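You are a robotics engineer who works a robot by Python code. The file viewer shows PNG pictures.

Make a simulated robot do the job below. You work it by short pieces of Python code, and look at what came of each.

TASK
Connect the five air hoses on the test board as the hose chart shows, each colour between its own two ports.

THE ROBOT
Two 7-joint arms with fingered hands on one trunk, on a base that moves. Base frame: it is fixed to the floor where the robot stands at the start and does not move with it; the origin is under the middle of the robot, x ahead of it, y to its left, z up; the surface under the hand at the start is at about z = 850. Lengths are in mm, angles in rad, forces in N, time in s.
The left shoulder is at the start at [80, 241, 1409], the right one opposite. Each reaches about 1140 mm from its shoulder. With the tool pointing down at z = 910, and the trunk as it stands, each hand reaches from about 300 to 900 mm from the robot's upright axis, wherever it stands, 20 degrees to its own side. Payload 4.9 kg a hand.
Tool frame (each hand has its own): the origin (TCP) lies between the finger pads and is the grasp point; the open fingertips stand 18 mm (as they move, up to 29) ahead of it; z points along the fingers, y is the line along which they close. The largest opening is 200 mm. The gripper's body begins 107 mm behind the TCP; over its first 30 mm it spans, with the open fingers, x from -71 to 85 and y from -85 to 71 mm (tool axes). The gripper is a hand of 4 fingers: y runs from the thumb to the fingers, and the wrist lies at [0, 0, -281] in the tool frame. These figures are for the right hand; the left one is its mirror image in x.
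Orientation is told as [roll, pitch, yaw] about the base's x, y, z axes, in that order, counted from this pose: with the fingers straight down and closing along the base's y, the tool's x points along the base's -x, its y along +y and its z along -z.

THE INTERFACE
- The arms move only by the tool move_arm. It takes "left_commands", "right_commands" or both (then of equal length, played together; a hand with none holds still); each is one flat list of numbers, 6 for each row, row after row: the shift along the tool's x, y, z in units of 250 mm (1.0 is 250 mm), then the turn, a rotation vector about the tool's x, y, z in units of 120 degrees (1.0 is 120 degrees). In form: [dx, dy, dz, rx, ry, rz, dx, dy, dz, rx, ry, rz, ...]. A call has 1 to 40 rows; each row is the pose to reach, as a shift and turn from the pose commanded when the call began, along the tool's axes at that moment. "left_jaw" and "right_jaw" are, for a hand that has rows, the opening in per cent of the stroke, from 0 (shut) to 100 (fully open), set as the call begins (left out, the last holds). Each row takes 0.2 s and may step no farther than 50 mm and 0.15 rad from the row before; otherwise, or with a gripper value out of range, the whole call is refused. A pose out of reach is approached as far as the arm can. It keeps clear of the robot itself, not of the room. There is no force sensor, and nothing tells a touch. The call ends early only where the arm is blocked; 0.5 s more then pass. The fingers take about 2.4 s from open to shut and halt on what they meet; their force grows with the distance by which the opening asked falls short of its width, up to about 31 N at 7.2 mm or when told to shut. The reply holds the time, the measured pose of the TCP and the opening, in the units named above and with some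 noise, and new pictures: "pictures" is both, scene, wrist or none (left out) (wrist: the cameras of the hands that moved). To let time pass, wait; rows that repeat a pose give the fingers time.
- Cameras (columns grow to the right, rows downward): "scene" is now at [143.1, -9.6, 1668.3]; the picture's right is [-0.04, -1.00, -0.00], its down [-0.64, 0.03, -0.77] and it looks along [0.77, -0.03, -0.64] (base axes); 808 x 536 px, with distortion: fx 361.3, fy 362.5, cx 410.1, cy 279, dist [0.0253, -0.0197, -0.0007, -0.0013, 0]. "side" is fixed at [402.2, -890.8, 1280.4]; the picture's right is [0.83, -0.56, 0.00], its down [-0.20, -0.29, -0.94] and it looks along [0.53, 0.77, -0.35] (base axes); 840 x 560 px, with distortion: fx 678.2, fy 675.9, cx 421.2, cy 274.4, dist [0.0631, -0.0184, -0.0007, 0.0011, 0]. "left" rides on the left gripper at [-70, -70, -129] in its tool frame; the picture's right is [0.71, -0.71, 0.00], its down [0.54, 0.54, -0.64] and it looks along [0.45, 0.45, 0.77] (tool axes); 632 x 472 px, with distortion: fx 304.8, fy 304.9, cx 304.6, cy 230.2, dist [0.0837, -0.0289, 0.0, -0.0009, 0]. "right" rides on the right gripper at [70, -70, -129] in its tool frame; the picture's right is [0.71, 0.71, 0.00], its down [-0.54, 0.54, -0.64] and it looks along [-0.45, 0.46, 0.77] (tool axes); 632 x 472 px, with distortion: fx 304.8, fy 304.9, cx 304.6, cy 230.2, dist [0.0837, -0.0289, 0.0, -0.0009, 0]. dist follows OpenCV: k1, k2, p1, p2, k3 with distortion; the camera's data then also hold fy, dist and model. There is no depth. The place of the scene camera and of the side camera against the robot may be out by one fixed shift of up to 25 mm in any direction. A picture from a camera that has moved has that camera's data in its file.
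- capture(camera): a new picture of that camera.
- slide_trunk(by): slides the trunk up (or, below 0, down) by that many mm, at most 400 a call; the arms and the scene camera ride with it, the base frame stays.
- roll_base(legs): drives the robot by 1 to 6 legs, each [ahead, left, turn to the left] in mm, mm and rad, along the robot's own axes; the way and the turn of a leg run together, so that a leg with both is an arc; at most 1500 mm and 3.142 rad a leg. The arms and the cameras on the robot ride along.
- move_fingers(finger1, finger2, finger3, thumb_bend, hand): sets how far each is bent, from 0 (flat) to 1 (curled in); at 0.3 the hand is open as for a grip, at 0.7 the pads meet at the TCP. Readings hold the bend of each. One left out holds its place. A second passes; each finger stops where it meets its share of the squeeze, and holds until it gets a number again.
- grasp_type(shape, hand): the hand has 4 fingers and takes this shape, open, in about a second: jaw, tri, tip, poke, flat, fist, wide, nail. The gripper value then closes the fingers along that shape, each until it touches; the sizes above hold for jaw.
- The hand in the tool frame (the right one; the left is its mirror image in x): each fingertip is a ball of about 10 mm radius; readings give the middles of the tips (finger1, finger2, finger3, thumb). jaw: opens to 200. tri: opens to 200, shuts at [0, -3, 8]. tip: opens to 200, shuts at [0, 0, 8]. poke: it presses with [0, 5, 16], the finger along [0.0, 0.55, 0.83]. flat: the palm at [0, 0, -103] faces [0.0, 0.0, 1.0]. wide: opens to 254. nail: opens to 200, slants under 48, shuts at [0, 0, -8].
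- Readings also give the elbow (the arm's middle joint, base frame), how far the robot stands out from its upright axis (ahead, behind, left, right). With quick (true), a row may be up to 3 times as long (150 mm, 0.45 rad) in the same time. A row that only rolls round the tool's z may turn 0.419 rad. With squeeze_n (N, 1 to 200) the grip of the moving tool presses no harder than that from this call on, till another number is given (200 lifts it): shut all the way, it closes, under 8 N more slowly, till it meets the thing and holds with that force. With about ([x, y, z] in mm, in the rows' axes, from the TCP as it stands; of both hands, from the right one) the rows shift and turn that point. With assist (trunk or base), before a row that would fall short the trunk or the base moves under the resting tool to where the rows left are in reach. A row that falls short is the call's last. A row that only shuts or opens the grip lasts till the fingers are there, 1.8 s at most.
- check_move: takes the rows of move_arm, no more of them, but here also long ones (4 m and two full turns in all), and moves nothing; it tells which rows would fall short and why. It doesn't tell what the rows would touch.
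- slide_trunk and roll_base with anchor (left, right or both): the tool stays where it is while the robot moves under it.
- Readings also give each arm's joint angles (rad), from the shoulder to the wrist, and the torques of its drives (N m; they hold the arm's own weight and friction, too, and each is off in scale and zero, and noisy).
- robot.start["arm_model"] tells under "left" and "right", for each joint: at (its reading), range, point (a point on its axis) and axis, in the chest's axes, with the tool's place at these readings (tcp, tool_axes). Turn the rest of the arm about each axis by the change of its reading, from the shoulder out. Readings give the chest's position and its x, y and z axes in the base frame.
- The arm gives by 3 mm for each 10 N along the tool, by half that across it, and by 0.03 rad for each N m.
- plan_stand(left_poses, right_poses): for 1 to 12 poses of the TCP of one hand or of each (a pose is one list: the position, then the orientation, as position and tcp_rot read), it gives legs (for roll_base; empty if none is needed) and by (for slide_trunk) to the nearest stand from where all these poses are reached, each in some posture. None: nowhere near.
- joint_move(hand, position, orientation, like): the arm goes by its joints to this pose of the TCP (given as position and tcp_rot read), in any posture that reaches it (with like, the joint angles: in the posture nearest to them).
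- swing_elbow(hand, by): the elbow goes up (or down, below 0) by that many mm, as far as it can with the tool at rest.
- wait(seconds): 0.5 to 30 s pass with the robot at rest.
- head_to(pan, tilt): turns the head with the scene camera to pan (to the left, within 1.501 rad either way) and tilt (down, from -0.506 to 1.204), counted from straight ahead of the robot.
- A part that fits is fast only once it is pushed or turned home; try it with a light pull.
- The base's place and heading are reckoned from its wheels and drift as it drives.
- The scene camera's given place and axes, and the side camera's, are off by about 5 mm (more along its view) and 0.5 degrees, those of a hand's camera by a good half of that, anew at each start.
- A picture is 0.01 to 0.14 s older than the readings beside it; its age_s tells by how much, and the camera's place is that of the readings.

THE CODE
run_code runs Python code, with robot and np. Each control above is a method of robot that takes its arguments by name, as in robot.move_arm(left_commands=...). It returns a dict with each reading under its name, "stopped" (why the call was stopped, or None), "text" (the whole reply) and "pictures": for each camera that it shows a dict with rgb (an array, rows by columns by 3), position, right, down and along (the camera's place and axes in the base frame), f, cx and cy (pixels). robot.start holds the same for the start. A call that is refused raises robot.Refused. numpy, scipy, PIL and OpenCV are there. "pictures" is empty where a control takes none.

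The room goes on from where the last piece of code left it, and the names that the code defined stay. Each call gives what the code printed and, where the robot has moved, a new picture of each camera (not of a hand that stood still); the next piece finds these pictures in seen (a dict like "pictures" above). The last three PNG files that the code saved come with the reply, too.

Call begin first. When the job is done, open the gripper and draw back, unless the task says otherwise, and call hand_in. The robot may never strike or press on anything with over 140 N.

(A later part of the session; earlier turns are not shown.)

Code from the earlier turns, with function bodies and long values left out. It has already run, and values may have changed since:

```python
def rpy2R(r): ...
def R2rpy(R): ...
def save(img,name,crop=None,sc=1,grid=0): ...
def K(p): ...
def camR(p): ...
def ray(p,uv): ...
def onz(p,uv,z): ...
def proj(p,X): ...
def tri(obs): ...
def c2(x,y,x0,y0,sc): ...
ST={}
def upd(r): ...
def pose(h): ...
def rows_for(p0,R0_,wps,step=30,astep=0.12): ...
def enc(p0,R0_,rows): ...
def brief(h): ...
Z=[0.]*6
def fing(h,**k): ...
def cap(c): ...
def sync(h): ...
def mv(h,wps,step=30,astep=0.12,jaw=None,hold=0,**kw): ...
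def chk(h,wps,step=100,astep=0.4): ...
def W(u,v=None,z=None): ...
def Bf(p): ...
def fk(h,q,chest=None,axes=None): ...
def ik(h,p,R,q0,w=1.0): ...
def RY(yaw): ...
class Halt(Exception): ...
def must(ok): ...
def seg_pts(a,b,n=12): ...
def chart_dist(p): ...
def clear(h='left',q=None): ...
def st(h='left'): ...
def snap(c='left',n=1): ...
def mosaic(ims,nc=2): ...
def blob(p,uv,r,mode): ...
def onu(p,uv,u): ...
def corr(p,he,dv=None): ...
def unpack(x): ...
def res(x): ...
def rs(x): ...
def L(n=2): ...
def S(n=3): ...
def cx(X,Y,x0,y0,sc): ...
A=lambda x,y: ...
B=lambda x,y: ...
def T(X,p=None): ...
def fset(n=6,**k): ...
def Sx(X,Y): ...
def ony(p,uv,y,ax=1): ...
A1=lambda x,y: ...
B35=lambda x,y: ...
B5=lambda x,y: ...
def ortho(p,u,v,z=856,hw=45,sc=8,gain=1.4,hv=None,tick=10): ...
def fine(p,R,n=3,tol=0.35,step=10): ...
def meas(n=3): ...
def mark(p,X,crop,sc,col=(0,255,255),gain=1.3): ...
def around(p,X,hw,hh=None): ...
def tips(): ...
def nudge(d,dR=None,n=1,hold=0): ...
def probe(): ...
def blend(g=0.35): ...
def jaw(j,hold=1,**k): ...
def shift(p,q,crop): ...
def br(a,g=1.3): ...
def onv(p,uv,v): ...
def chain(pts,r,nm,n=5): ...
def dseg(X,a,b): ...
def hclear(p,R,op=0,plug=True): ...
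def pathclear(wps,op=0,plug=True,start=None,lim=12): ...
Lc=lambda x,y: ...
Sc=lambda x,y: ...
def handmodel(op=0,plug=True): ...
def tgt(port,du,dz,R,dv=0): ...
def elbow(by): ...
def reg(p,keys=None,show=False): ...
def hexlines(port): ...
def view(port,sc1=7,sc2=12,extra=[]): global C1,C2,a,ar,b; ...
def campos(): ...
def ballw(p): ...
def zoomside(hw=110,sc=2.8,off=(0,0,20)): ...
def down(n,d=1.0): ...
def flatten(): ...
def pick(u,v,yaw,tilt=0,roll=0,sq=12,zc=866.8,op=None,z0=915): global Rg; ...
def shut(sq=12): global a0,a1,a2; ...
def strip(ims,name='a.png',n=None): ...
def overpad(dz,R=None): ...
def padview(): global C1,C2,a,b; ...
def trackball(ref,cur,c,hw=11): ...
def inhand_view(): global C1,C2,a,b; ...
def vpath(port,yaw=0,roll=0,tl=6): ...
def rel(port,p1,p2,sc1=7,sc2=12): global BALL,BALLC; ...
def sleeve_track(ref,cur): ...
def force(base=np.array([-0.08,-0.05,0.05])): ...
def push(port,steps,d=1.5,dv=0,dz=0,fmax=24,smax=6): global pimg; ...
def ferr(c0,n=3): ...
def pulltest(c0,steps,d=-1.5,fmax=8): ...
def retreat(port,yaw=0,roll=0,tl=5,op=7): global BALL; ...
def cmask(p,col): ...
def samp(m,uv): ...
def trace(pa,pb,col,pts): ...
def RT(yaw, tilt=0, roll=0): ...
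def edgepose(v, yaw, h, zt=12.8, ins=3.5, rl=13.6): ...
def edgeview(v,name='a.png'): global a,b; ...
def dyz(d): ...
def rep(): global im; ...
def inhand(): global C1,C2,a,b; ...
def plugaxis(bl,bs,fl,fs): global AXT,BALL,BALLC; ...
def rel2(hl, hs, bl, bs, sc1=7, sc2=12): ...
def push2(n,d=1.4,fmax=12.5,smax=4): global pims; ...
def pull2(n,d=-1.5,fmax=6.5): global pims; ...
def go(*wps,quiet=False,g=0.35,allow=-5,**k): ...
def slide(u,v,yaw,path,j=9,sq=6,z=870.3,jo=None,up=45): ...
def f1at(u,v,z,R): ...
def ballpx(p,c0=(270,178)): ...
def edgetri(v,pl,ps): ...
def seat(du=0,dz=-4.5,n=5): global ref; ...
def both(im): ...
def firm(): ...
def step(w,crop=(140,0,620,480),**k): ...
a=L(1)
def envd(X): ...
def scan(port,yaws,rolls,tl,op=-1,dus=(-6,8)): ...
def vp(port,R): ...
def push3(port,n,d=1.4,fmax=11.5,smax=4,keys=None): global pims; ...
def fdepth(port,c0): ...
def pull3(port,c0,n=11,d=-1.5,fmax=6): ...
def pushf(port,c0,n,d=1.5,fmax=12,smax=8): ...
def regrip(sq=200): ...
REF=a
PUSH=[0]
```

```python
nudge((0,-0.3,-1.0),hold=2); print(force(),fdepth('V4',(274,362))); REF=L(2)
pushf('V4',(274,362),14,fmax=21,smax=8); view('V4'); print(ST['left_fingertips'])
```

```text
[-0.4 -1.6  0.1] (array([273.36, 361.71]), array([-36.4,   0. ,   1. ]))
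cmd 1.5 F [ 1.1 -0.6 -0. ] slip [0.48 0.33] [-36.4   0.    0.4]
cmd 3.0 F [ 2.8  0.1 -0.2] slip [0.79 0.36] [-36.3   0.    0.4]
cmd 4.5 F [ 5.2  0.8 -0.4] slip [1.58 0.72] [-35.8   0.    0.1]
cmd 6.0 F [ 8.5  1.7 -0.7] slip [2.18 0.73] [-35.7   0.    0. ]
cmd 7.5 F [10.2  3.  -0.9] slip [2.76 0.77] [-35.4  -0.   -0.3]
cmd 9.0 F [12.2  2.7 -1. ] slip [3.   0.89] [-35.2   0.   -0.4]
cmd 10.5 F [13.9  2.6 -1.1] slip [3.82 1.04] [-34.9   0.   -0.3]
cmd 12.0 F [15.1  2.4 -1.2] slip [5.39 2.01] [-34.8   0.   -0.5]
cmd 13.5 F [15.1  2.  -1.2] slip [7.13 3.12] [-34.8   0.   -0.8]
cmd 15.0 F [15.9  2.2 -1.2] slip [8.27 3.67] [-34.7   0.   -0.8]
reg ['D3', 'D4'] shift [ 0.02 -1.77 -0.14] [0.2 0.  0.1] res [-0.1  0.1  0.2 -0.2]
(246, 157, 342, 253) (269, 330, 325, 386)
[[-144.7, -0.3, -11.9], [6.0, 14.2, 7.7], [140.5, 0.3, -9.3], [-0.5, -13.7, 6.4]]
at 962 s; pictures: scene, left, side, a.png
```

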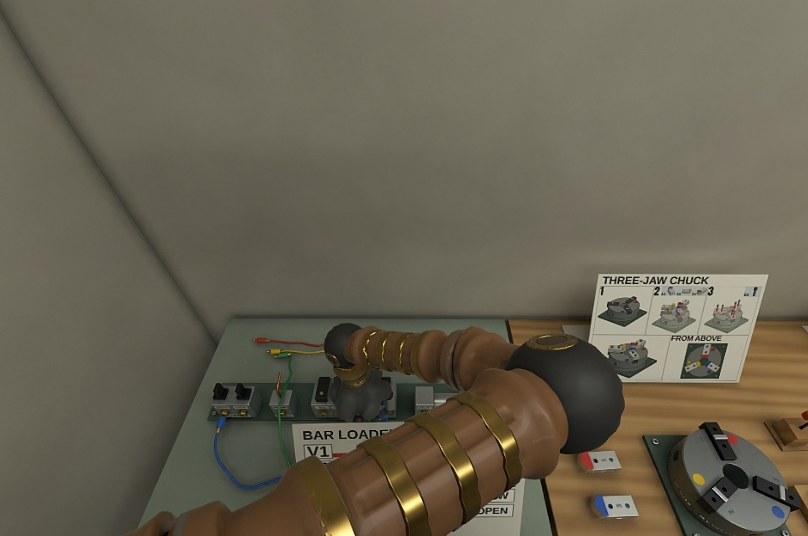

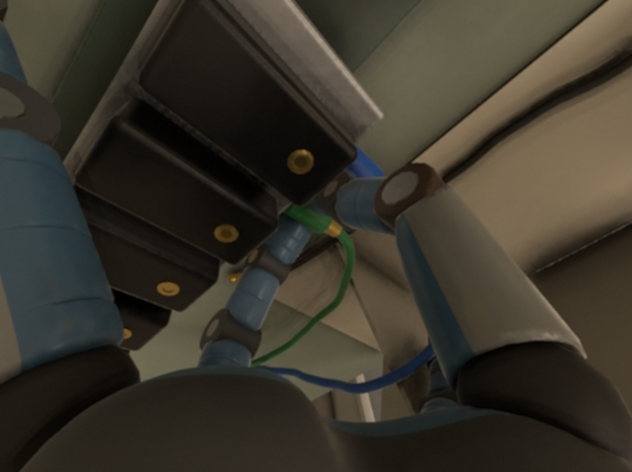

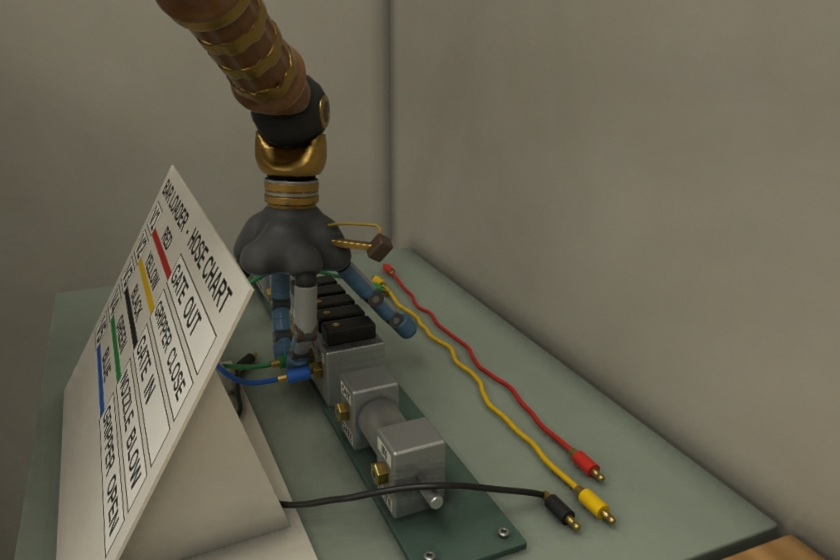

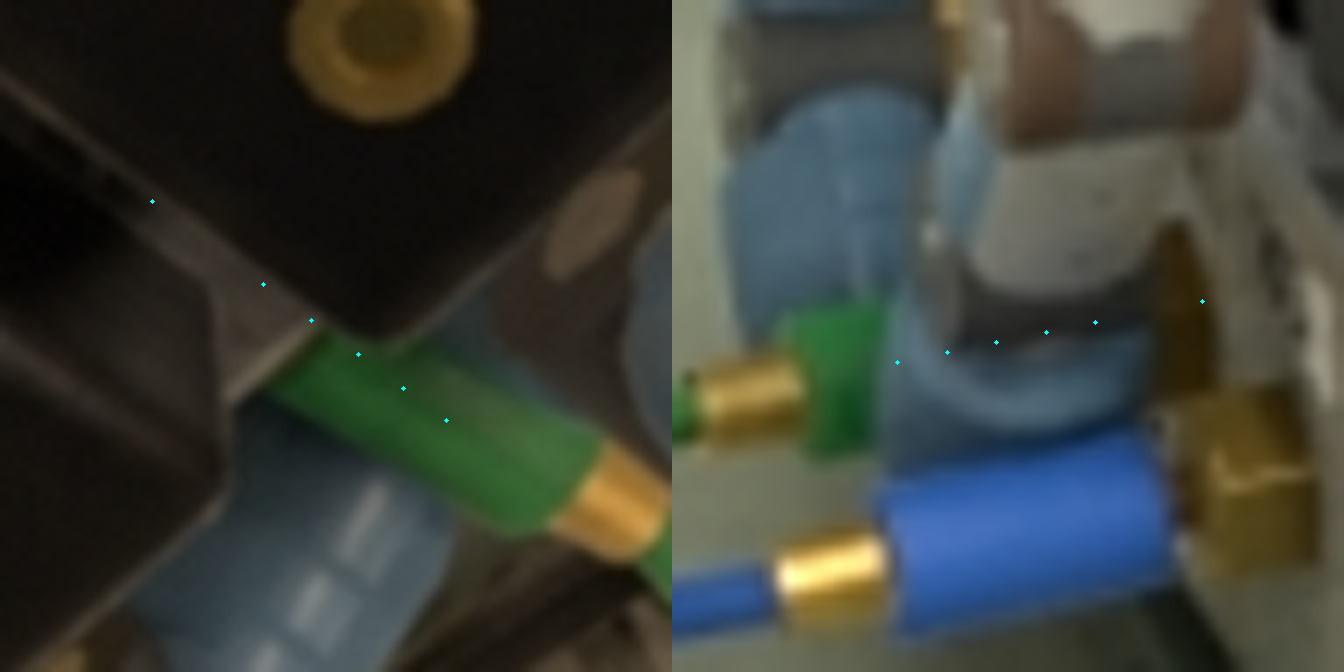

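```python
pushf('V4',(274,362),17,d=-1.5,fmax=11.5,smax=12)
print(ST['left_fingertips'])
```

```text
cmd 13.5 F [13.2  2.  -1. ] slip [8.65 3.87] [-34.6   0.   -0.7]
cmd 12.0 F [11.9  2.3 -0.9] slip [8.23 3.77] [-34.6  -0.   -0.8]
cmd 10.5 F [10.2  1.7 -0.8] slip [7.96 3.69] [-34.7   0.   -0.7]
cmd 9.0 F [ 7.9  1.7 -0.6] slip [7.58 3.4 ] [-34.6   0.   -0.7]
cmd 7.5 F [ 4.2  1.8 -0.4] slip [6.74 3.3 ] [-34.8   0.   -0.4]
cmd 6.0 F [ 0.8  1.4 -0.1] slip [6.2  3.14] [-35.    0.   -0.1]
cmd 4.5 F [-1.3  1.2 -0. ] slip [5.82 3.09] [-35.1   0.   -0.1]
cmd 3.0 F [-3.3 -0.2  0.2] slip [5.35 2.98] [-35.1   0.   -0.2]
cmd 1.5 F [-5.2 -0.5  0.3] slip [4.89 2.89] [-35.1   0.   -0.3]
cmd 0.0 F [-5.4 -0.5  0.3] slip [4.4  2.59] [-36.9   0.   -0. ]
cmd -1.5 F [-1.4  1.3 -0. ] slip [5.55 2.36] [-42.2   0.   -0.5]
cmd -3.0 F [-1.  -0.8  0.1] slip [11.42  1.9 ] [-43.5   0.   -1.4]
cmd -4.5 F [-1.2 -0.2  0.1] slip [13.24  1.9 ] [-45.1   0.   -1.5]
[[-144.7, -0.3, -11.9], [7.8, 12.8, 6.5], [140.5, 0.3, -9.3], [0.5, -13.0, 6.3]]
at 971 s; pictures: scene, left, side
```

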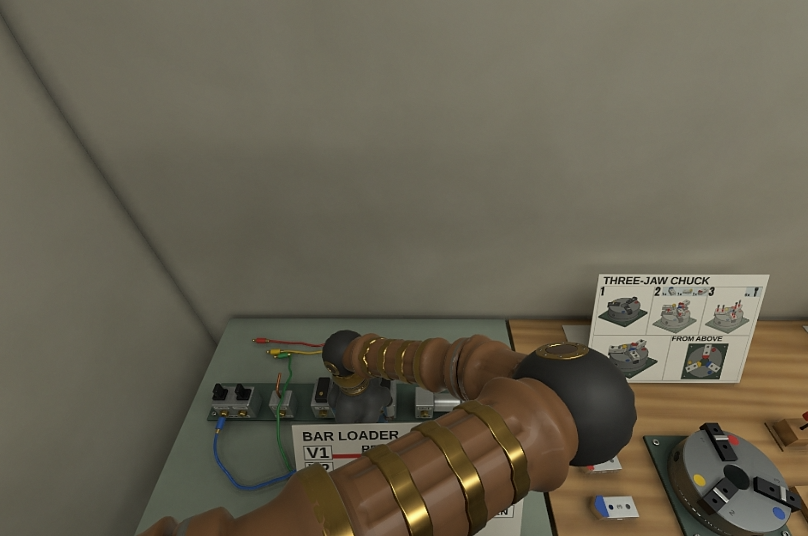

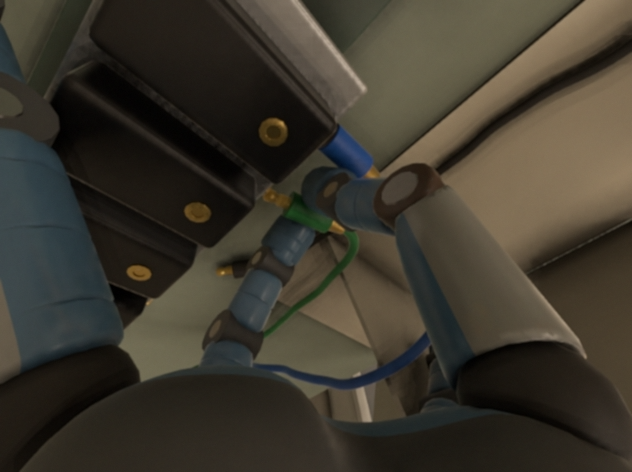

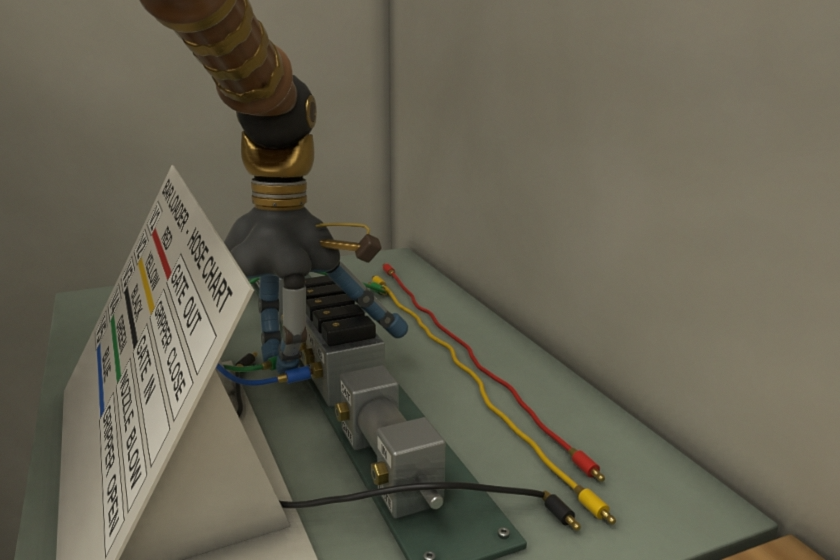

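```python
nudge((-1.5,0,0),hold=1); i0=L(2)
upd(robot.move_arm(left_commands=Z*3,squeeze_n=5)); i1=L(1); print(ST['left_fingertips'])
upd(robot.move_arm(left_commands=Z*3,squeeze_n=2.5)); i2=L(1); print(ST['left_fingertips'])
view('V4'); strip([i0,i1,i2],'b.png')
```

```text
[[-142.4, -0.1, -9.7], [8.8, 13.4, 6.8], [140.5, 0.3, -9.3], [0.0, -14.8, 8.1]]
[[-144.2, -1.3, -12.0], [9.2, 13.5, 8.5], [140.5, 0.3, -9.3], [0.5, -15.5, 8.1]]
reg ['D3', 'D4', 'D5'] shift [ 0.97 -1.07  0.1 ] [-0.1 -0.4 -0.5] res [-0.2  0.3  0.5 -0.2 -0.1 -0. ]
(231, 142, 327, 238) (269, 330, 325, 386)
at 974 s; pictures: scene, side, a.png, b.png
```

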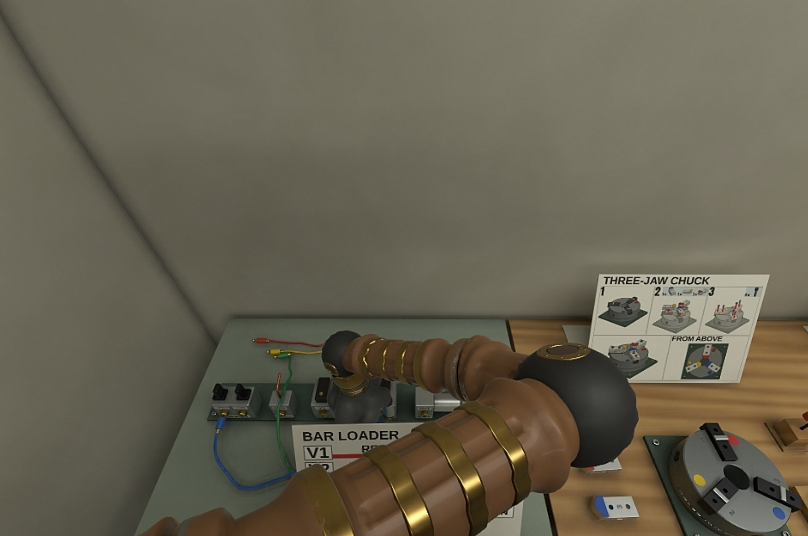

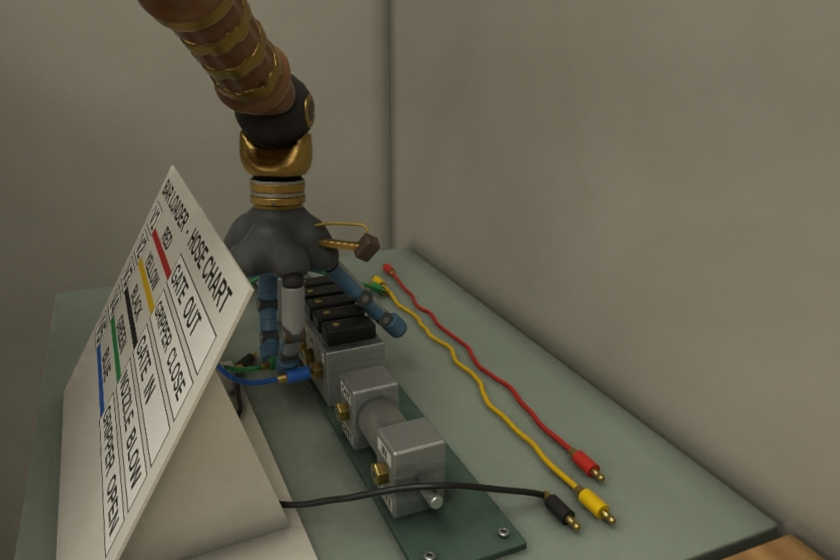

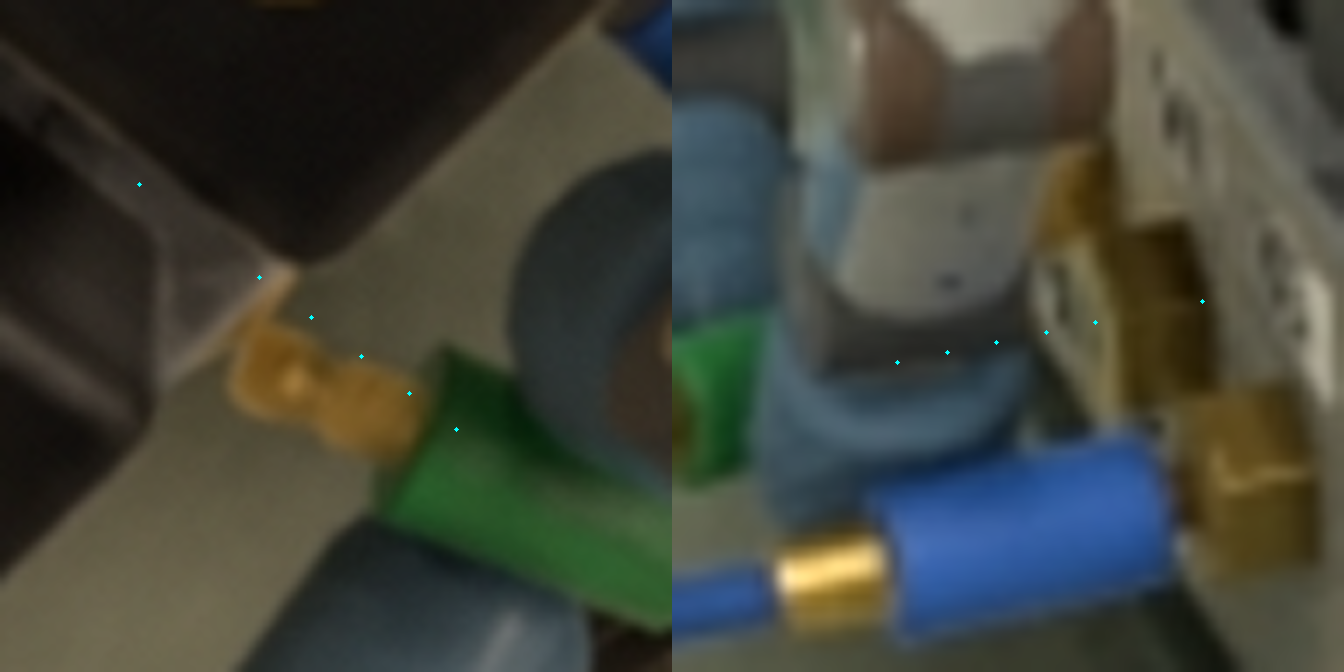

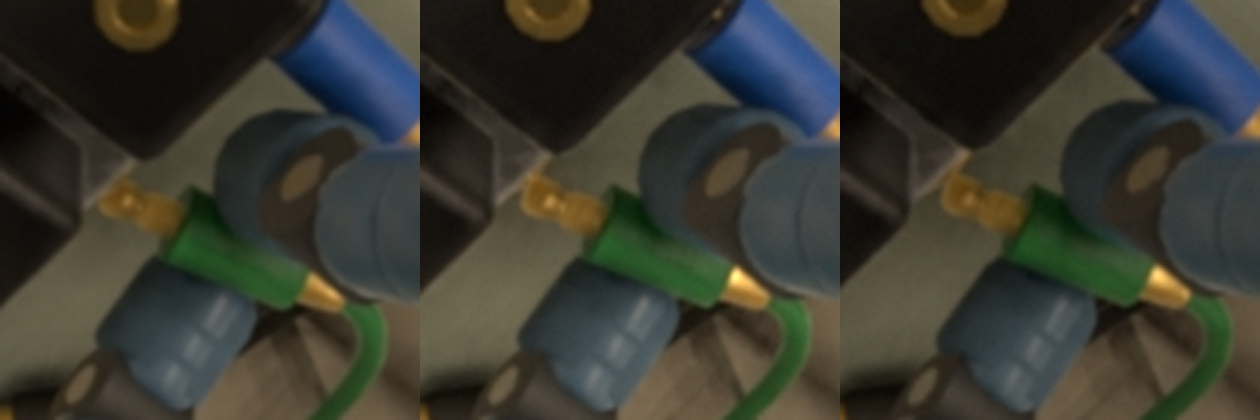

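```python
i0=L(1)
upd(robot.move_arm(left_commands=[0.002,0,0,0,0,0],left_jaw=0,squeeze_n=4)); print(ST['left_fingertips'],force()); i1=L(1)
upd(robot.move_arm(left_commands=[-0.002,0,0,0,0,0]*2)); print(ST['left_fingertips'],force()); i2=L(1)
upd(robot.move_fingers(hand='left',finger1=0.0,finger3=0.0)); print(ST['left_fingertips'],force()); i3=L(1)
strip([i0,i1,i2,i3],'b.png',4)
```

```text
[[-140.5, 0.5, -8.0], [2.5, 14.3, 9.1], [140.3, 0.0, -8.8], [0.5, -15.5, 8.1]] [-2.1 -1.2  0.2]
[[-132.9, 0.4, -2.7], [4.3, 15.1, 9.2], [126.9, -0.7, -0.9], [-0.3, -15.4, 8.3]] [-5.5 -0.7  0.3]
[[-141.7, 0.0, -8.6], [3.9, 15.8, 9.3], [130.8, 0.0, -2.6], [0.2, -15.0, 7.9]] [-1.5 -0.5  0.1]
at 976 s; pictures: scene, left, side, b.png
```

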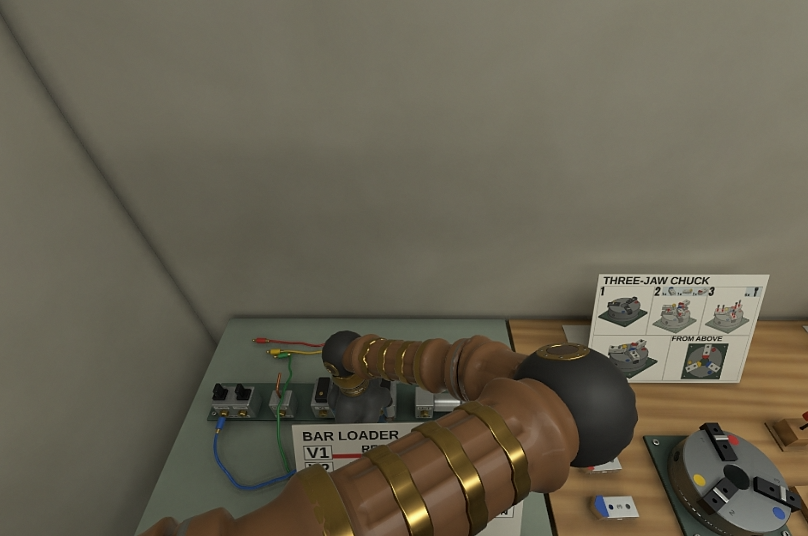

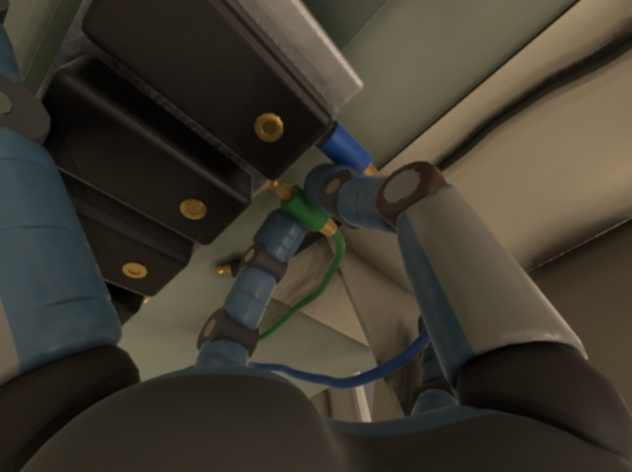

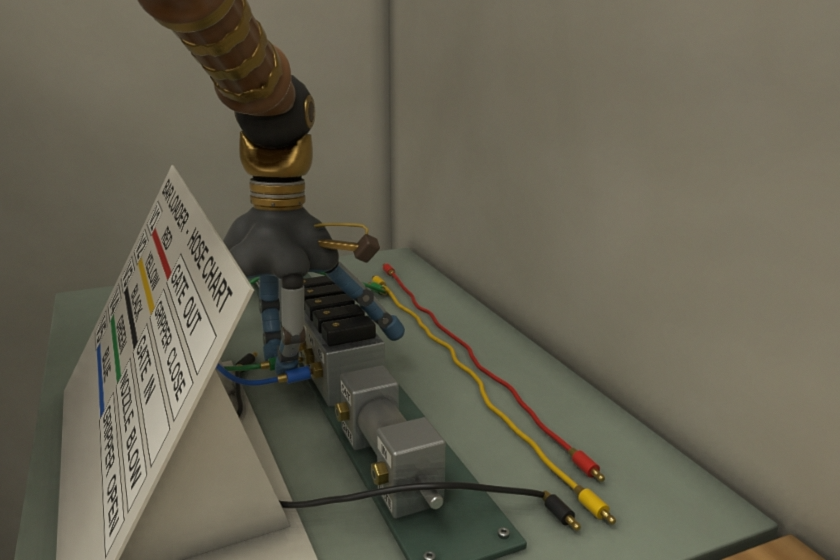

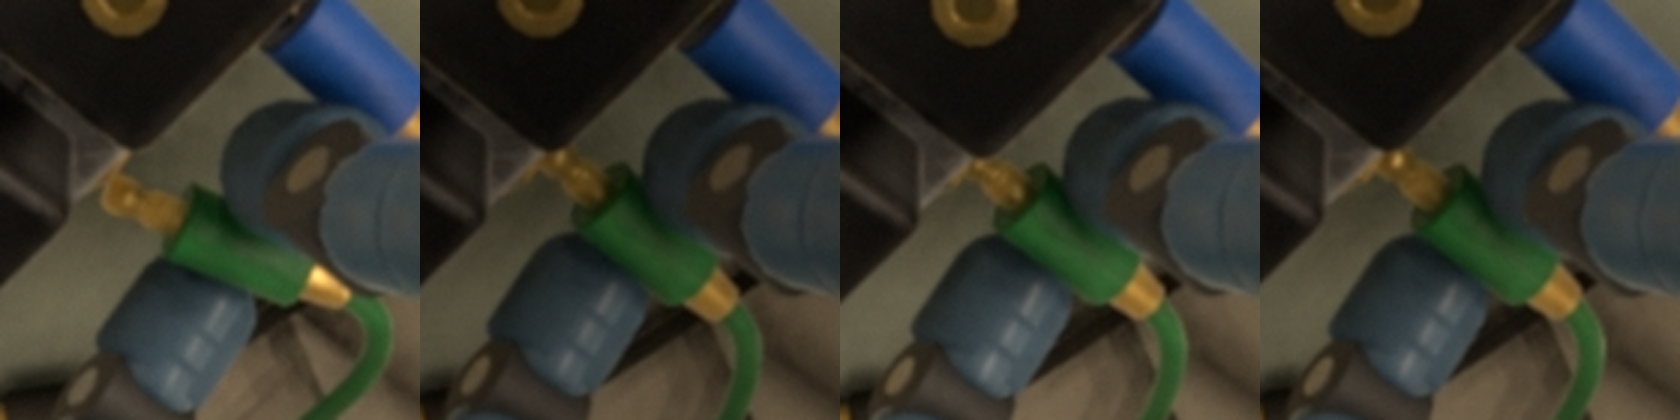

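```python
upd(robot.move_fingers(hand='left',finger1=0.0,finger3=0.0)); print(ST['left_fingertips'],force())
view('V4')
```

```text
[[-142.2, 0.9, -10.1], [3.7, 16.2, 10.0], [134.9, -0.1, -6.3], [-0.3, -14.4, 7.5]] [-0.5 -0.7  0.1]
reg ['D3', 'D4'] shift [-0.07 -1.11  0.45] [-0.2 -0.2  0.1] res [-0.1  0.1  0.2 -0.1]
(230, 143, 326, 239) (269, 330, 325, 386)
at 977 s; pictures: scene, side, a.png
```

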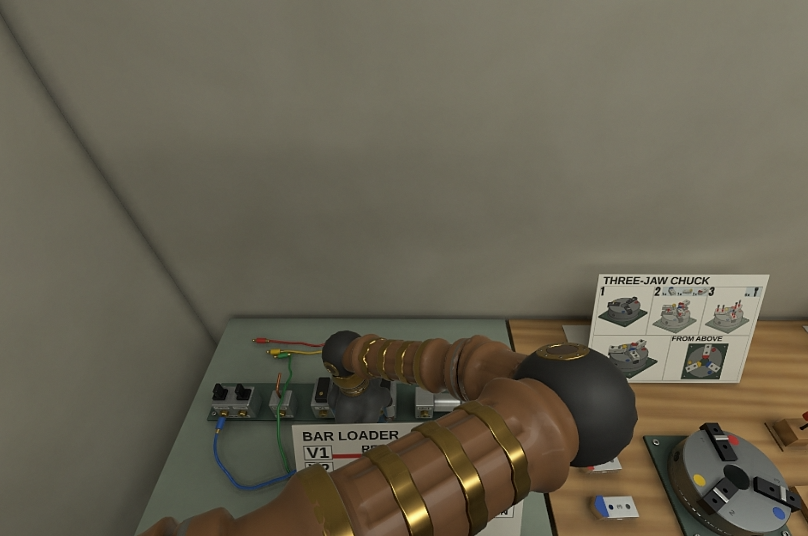

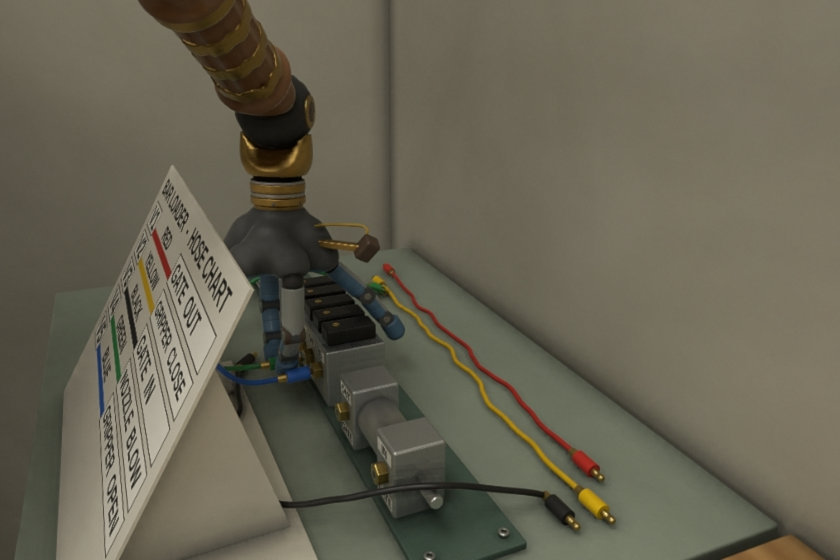

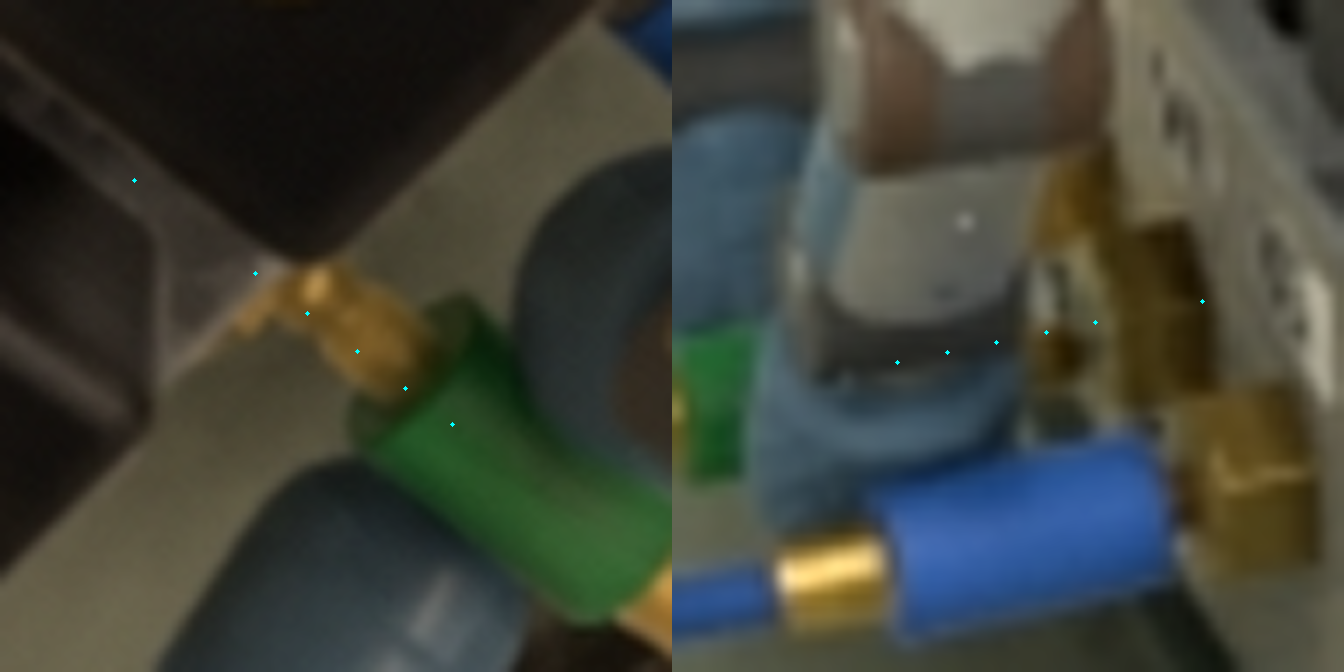

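```python
d=rel('V4',(312,287),(1047,352))
nudge((-0.5,-d[1],-d[2]),n=2,hold=2); view('V4'); print(force())
```

```text
rel [-4.69 -0.97 -2.15] [0.3, 0.3] tool [-21.6    0.54   8.36]
reg ['D3', 'D4', 'D5'] shift [ 0.5  -1.61  0.03] [ 0.  -0.6  0.5] res [-0.3  0.1  0.4 -0.3 -0.   0. ]
(229, 139, 325, 235) (269, 330, 325, 386)
[-1.3 -0.7  0.1]
at 978 s; pictures: scene, side, a.png
```

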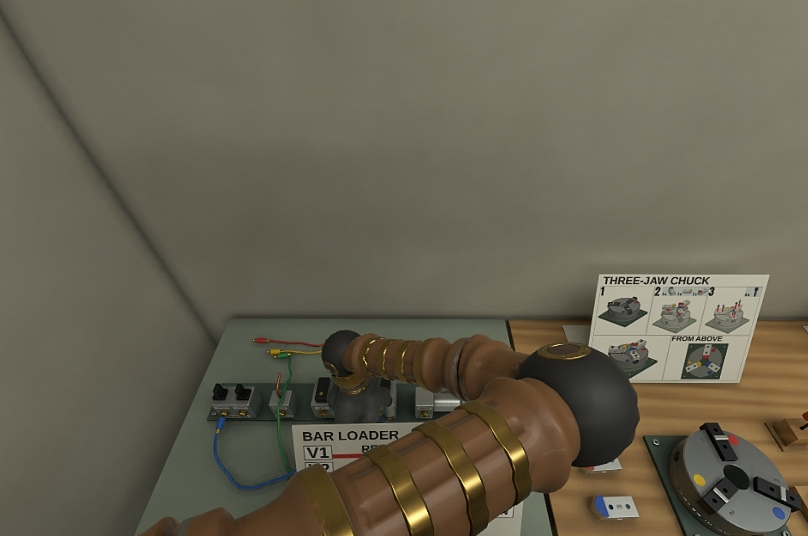

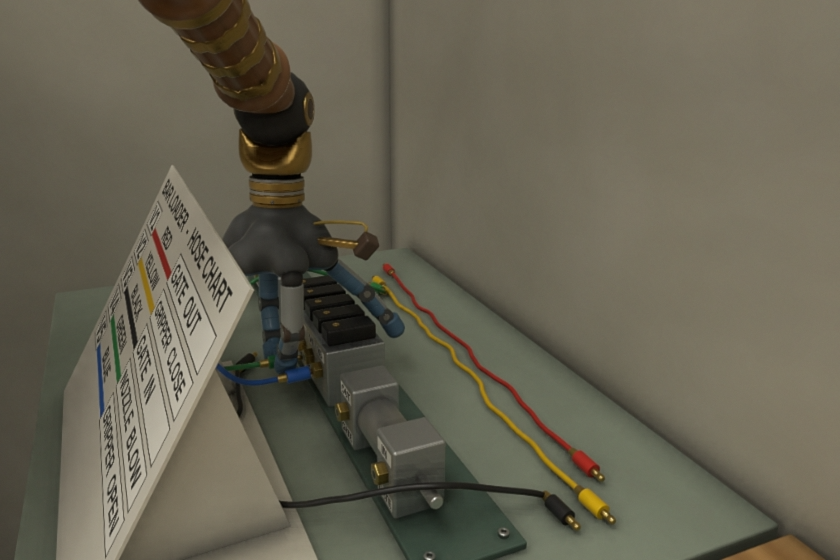

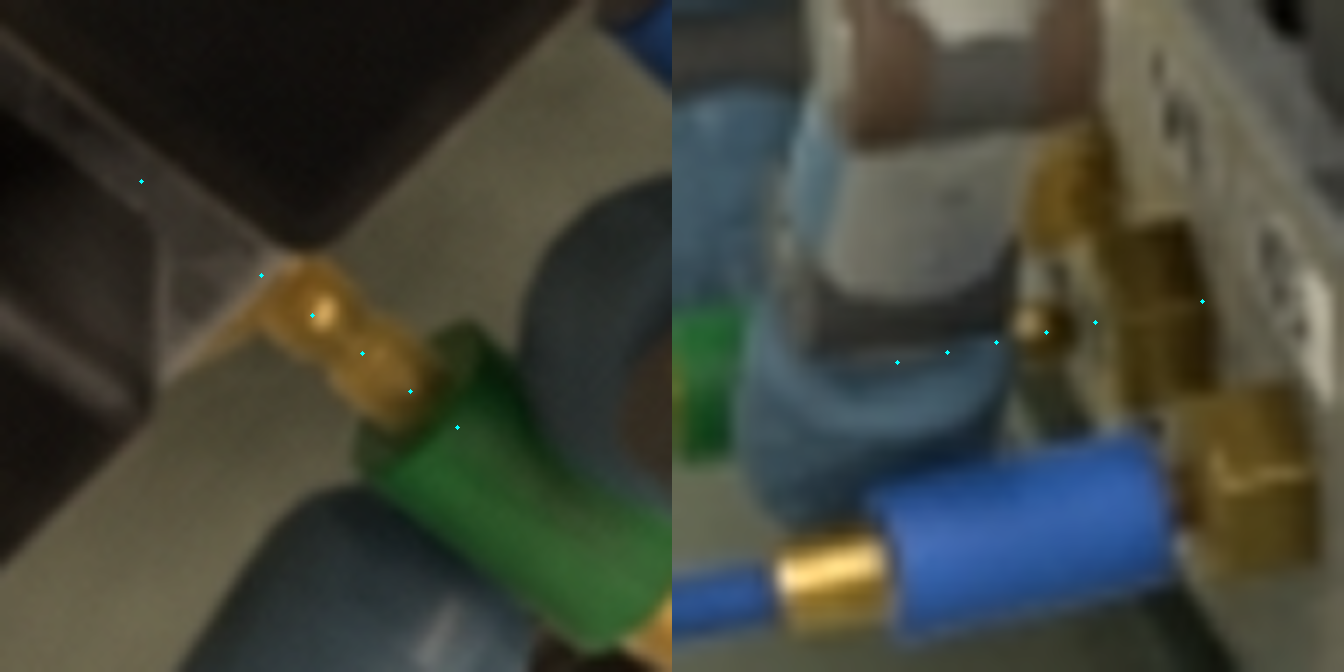

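```python
d=rel('V4',(308,308),(1040,329)); REF=a; PUSH=[d[0]]
push3('V4',4,keys=['D3','D4'])
upd(robot.move_arm(left_commands=[-0.004,0,0,0,0,0]*2,left_jaw=0,squeeze_n=200)); PUSH[0]+=1; print(ST['left_fingertips'],force(),fdepth('V4',(269,363)))
REF=L(2); c0=fdepth('V4',(269,363))[0]
def pushf(port,c0,n,d=1.5,fmax=12,smax=8,dv=0,dz=0):
    global cF
    cF=c0
    for i in range(n):
        nudge((d,dv,dz),hold=1); PUSH[0]+=d; f=force(); sl=sleeve_track(REF,L(1)); cF,X=fdepth(port,cF); print('cmd %.1f'%PUSH[0],'F',f,'slip',sl,X,ST['left_fingertips'][1][0],ST['left_fingertips'][0][0])
        if f[0]*np.sign(d)>fmax or np.linalg.norm(sl)>smax: break
pushf('V4',c0,7,fmax=12,smax=6); view('V4')
```

```text
rel [-4.53 -0.09 -0.33] [0.6, 0.6] tool [-22.46   0.81   8.66]
cmd -3.1 hand [-3.4 -0.4 -0.5] plug -3.4 slip [-0.07  0.08] F [-0.8 -0.5  0.1]
cmd -1.7 hand [-1.2 -0.5 -0. ] plug -1.2 slip [ 0.13 -0.03] F [-0.8 -0.2  0.1]
cmd -0.3 hand [-0.1  0.6 -0.2] plug -0.1 slip [-0.23  0.12] F [-0.1 -0.6  0.1]
cmd 1.1 hand [1.  0.  0.2] plug 0.8 slip [0.18 0.32] F [ 0.5  0.  -0. ]
[[-130.7, 0.4, -1.9], [4.3, 13.7, 7.9], [130.9, 0.0, -1.0], [0.6, -12.8, 7.7]] [ 0.9  0.9 -0.1] (array([269.18, 360.81]), array([-41.1,   0. ,   3.3]))
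cmd 3.6 F [ 2.2  1.8 -0.3] slip [0.5  0.17] [-40.5   0.    3.5] 4.3 -118.8
cmd 5.1 F [ 3.9  2.8 -0.4] slip [0.99 0.41] [-39.6   0.    3.5] 5.2 -119.0
cmd 6.6 F [ 3.9  2.4 -0.4] slip [1.16 0.66] [-37.9  -0.    2.4] 5.2 -116.6
cmd 8.1 F [ 4.6  2.7 -0.5] slip [1.21 0.7 ] [-37.2  -0.    2.4] 5.2 -116.6
cmd 9.6 F [ 7.4  2.8 -0.7] slip [1.37 0.76] [-37.3   0.    2.4] 5.2 -115.7
cmd 11.1 F [ 9.9  2.8 -0.8] slip [1.88 0.83] [-37.2   0.    2. ] 5.2 -115.7
cmd 12.6 F [12.4  2.9 -1. ] slip [2.26 0.93] [-37.    0.    1.7] 5.2 -115.7
reg ['D3', 'D4'] shift [ 0.62 -1.    0.79] [-0.2 -0.3 -0.2] res [-0.1  0.2  0.1 -0.2]
(244, 153, 340, 249) (269, 330, 325, 386)
at 985 s; pictures: scene, left, side, a.png
```

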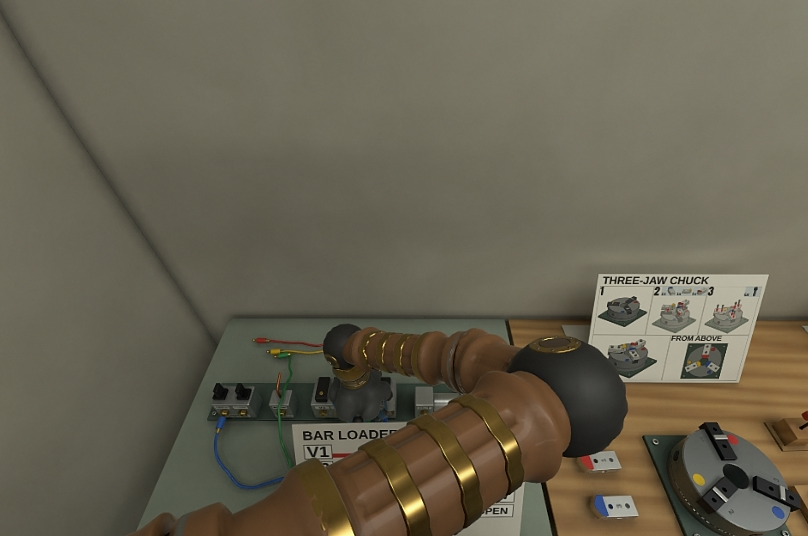

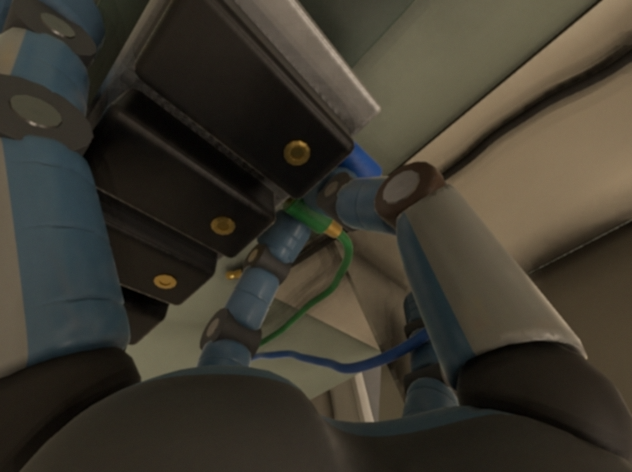

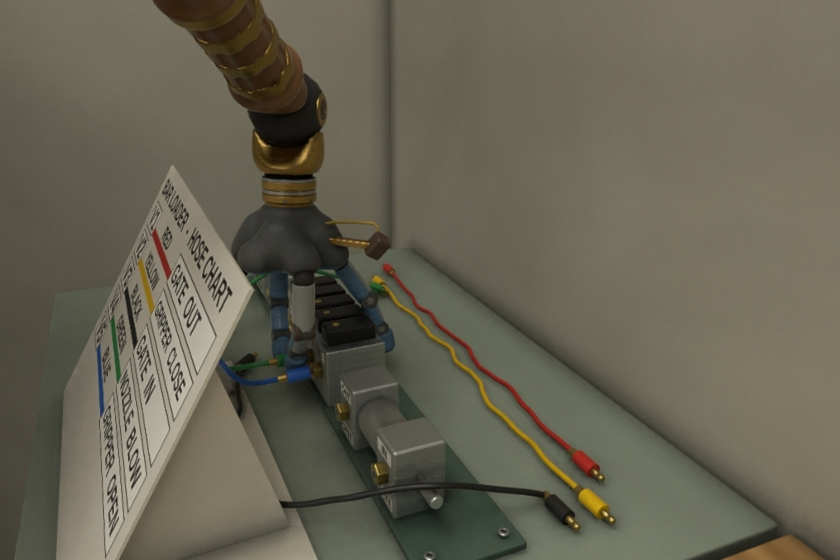

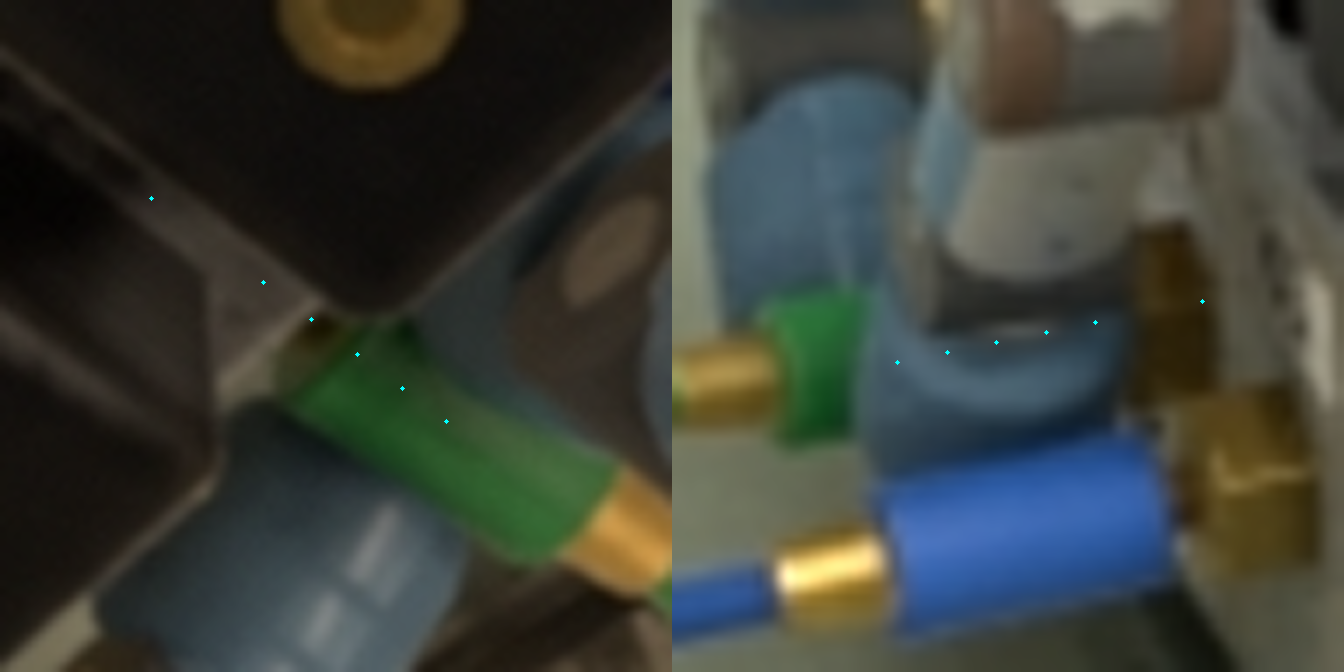

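```python
pushf('V4',cF,3,d=0,dv=-0.4,dz=-0.7,fmax=99,smax=9)
pushf('V4',cF,10,fmax=28,smax=9); view('V4'); print(ST['left_fingertips'])
```

```text
cmd 12.6 F [12.3  3.4 -1.1] slip [2.39 0.88] [-36.9   0.    1.7] 6.5 -115.7
cmd 12.6 F [13.5  3.6 -1.1] slip [2.98 0.83] [-36.5   0.    0.4] 6.5 -115.7
cmd 12.6 F [13.   3.2 -1.1] slip [3.09 0.63] [-36.3   0.   -0. ] 6.5 -115.7
cmd 14.1 F [14.3  3.5 -1.2] slip [3.63 0.8 ] [-36.2   0.   -0.9] 6.5 -115.7
cmd 15.6 F [16.8  4.4 -1.4] slip [4.43 1.35] [-36.    0.   -1.2] 7.0 -115.7
cmd 17.1 F [17.1  3.6 -1.4] slip [5.6  1.48] [-35.8   0.   -1. ] 7.2 -115.7
cmd 18.6 F [17.6  3.8 -1.5] slip [6.67 2.55] [-35.8   0.   -1.1] 7.0 -115.7
cmd 20.1 F [18.5  3.5 -1.5] slip [9.45 3.5 ] [-35.5  -0.   -1.1] 9.9 -115.7
reg ['D3', 'D4'] shift [-0.78 -0.95  0.21] [-0.1  0.3 -0. ] res [-0.1  0.1  0.1 -0.1]
(249, 160, 345, 256) (269, 330, 325, 386)
[[-115.7, 0.1, 6.2], [9.9, 13.2, 8.0], [115.7, 1.0, 6.1], [0.6, -12.8, 7.7]]
at 989 s; pictures: scene, left, side, a.png
```

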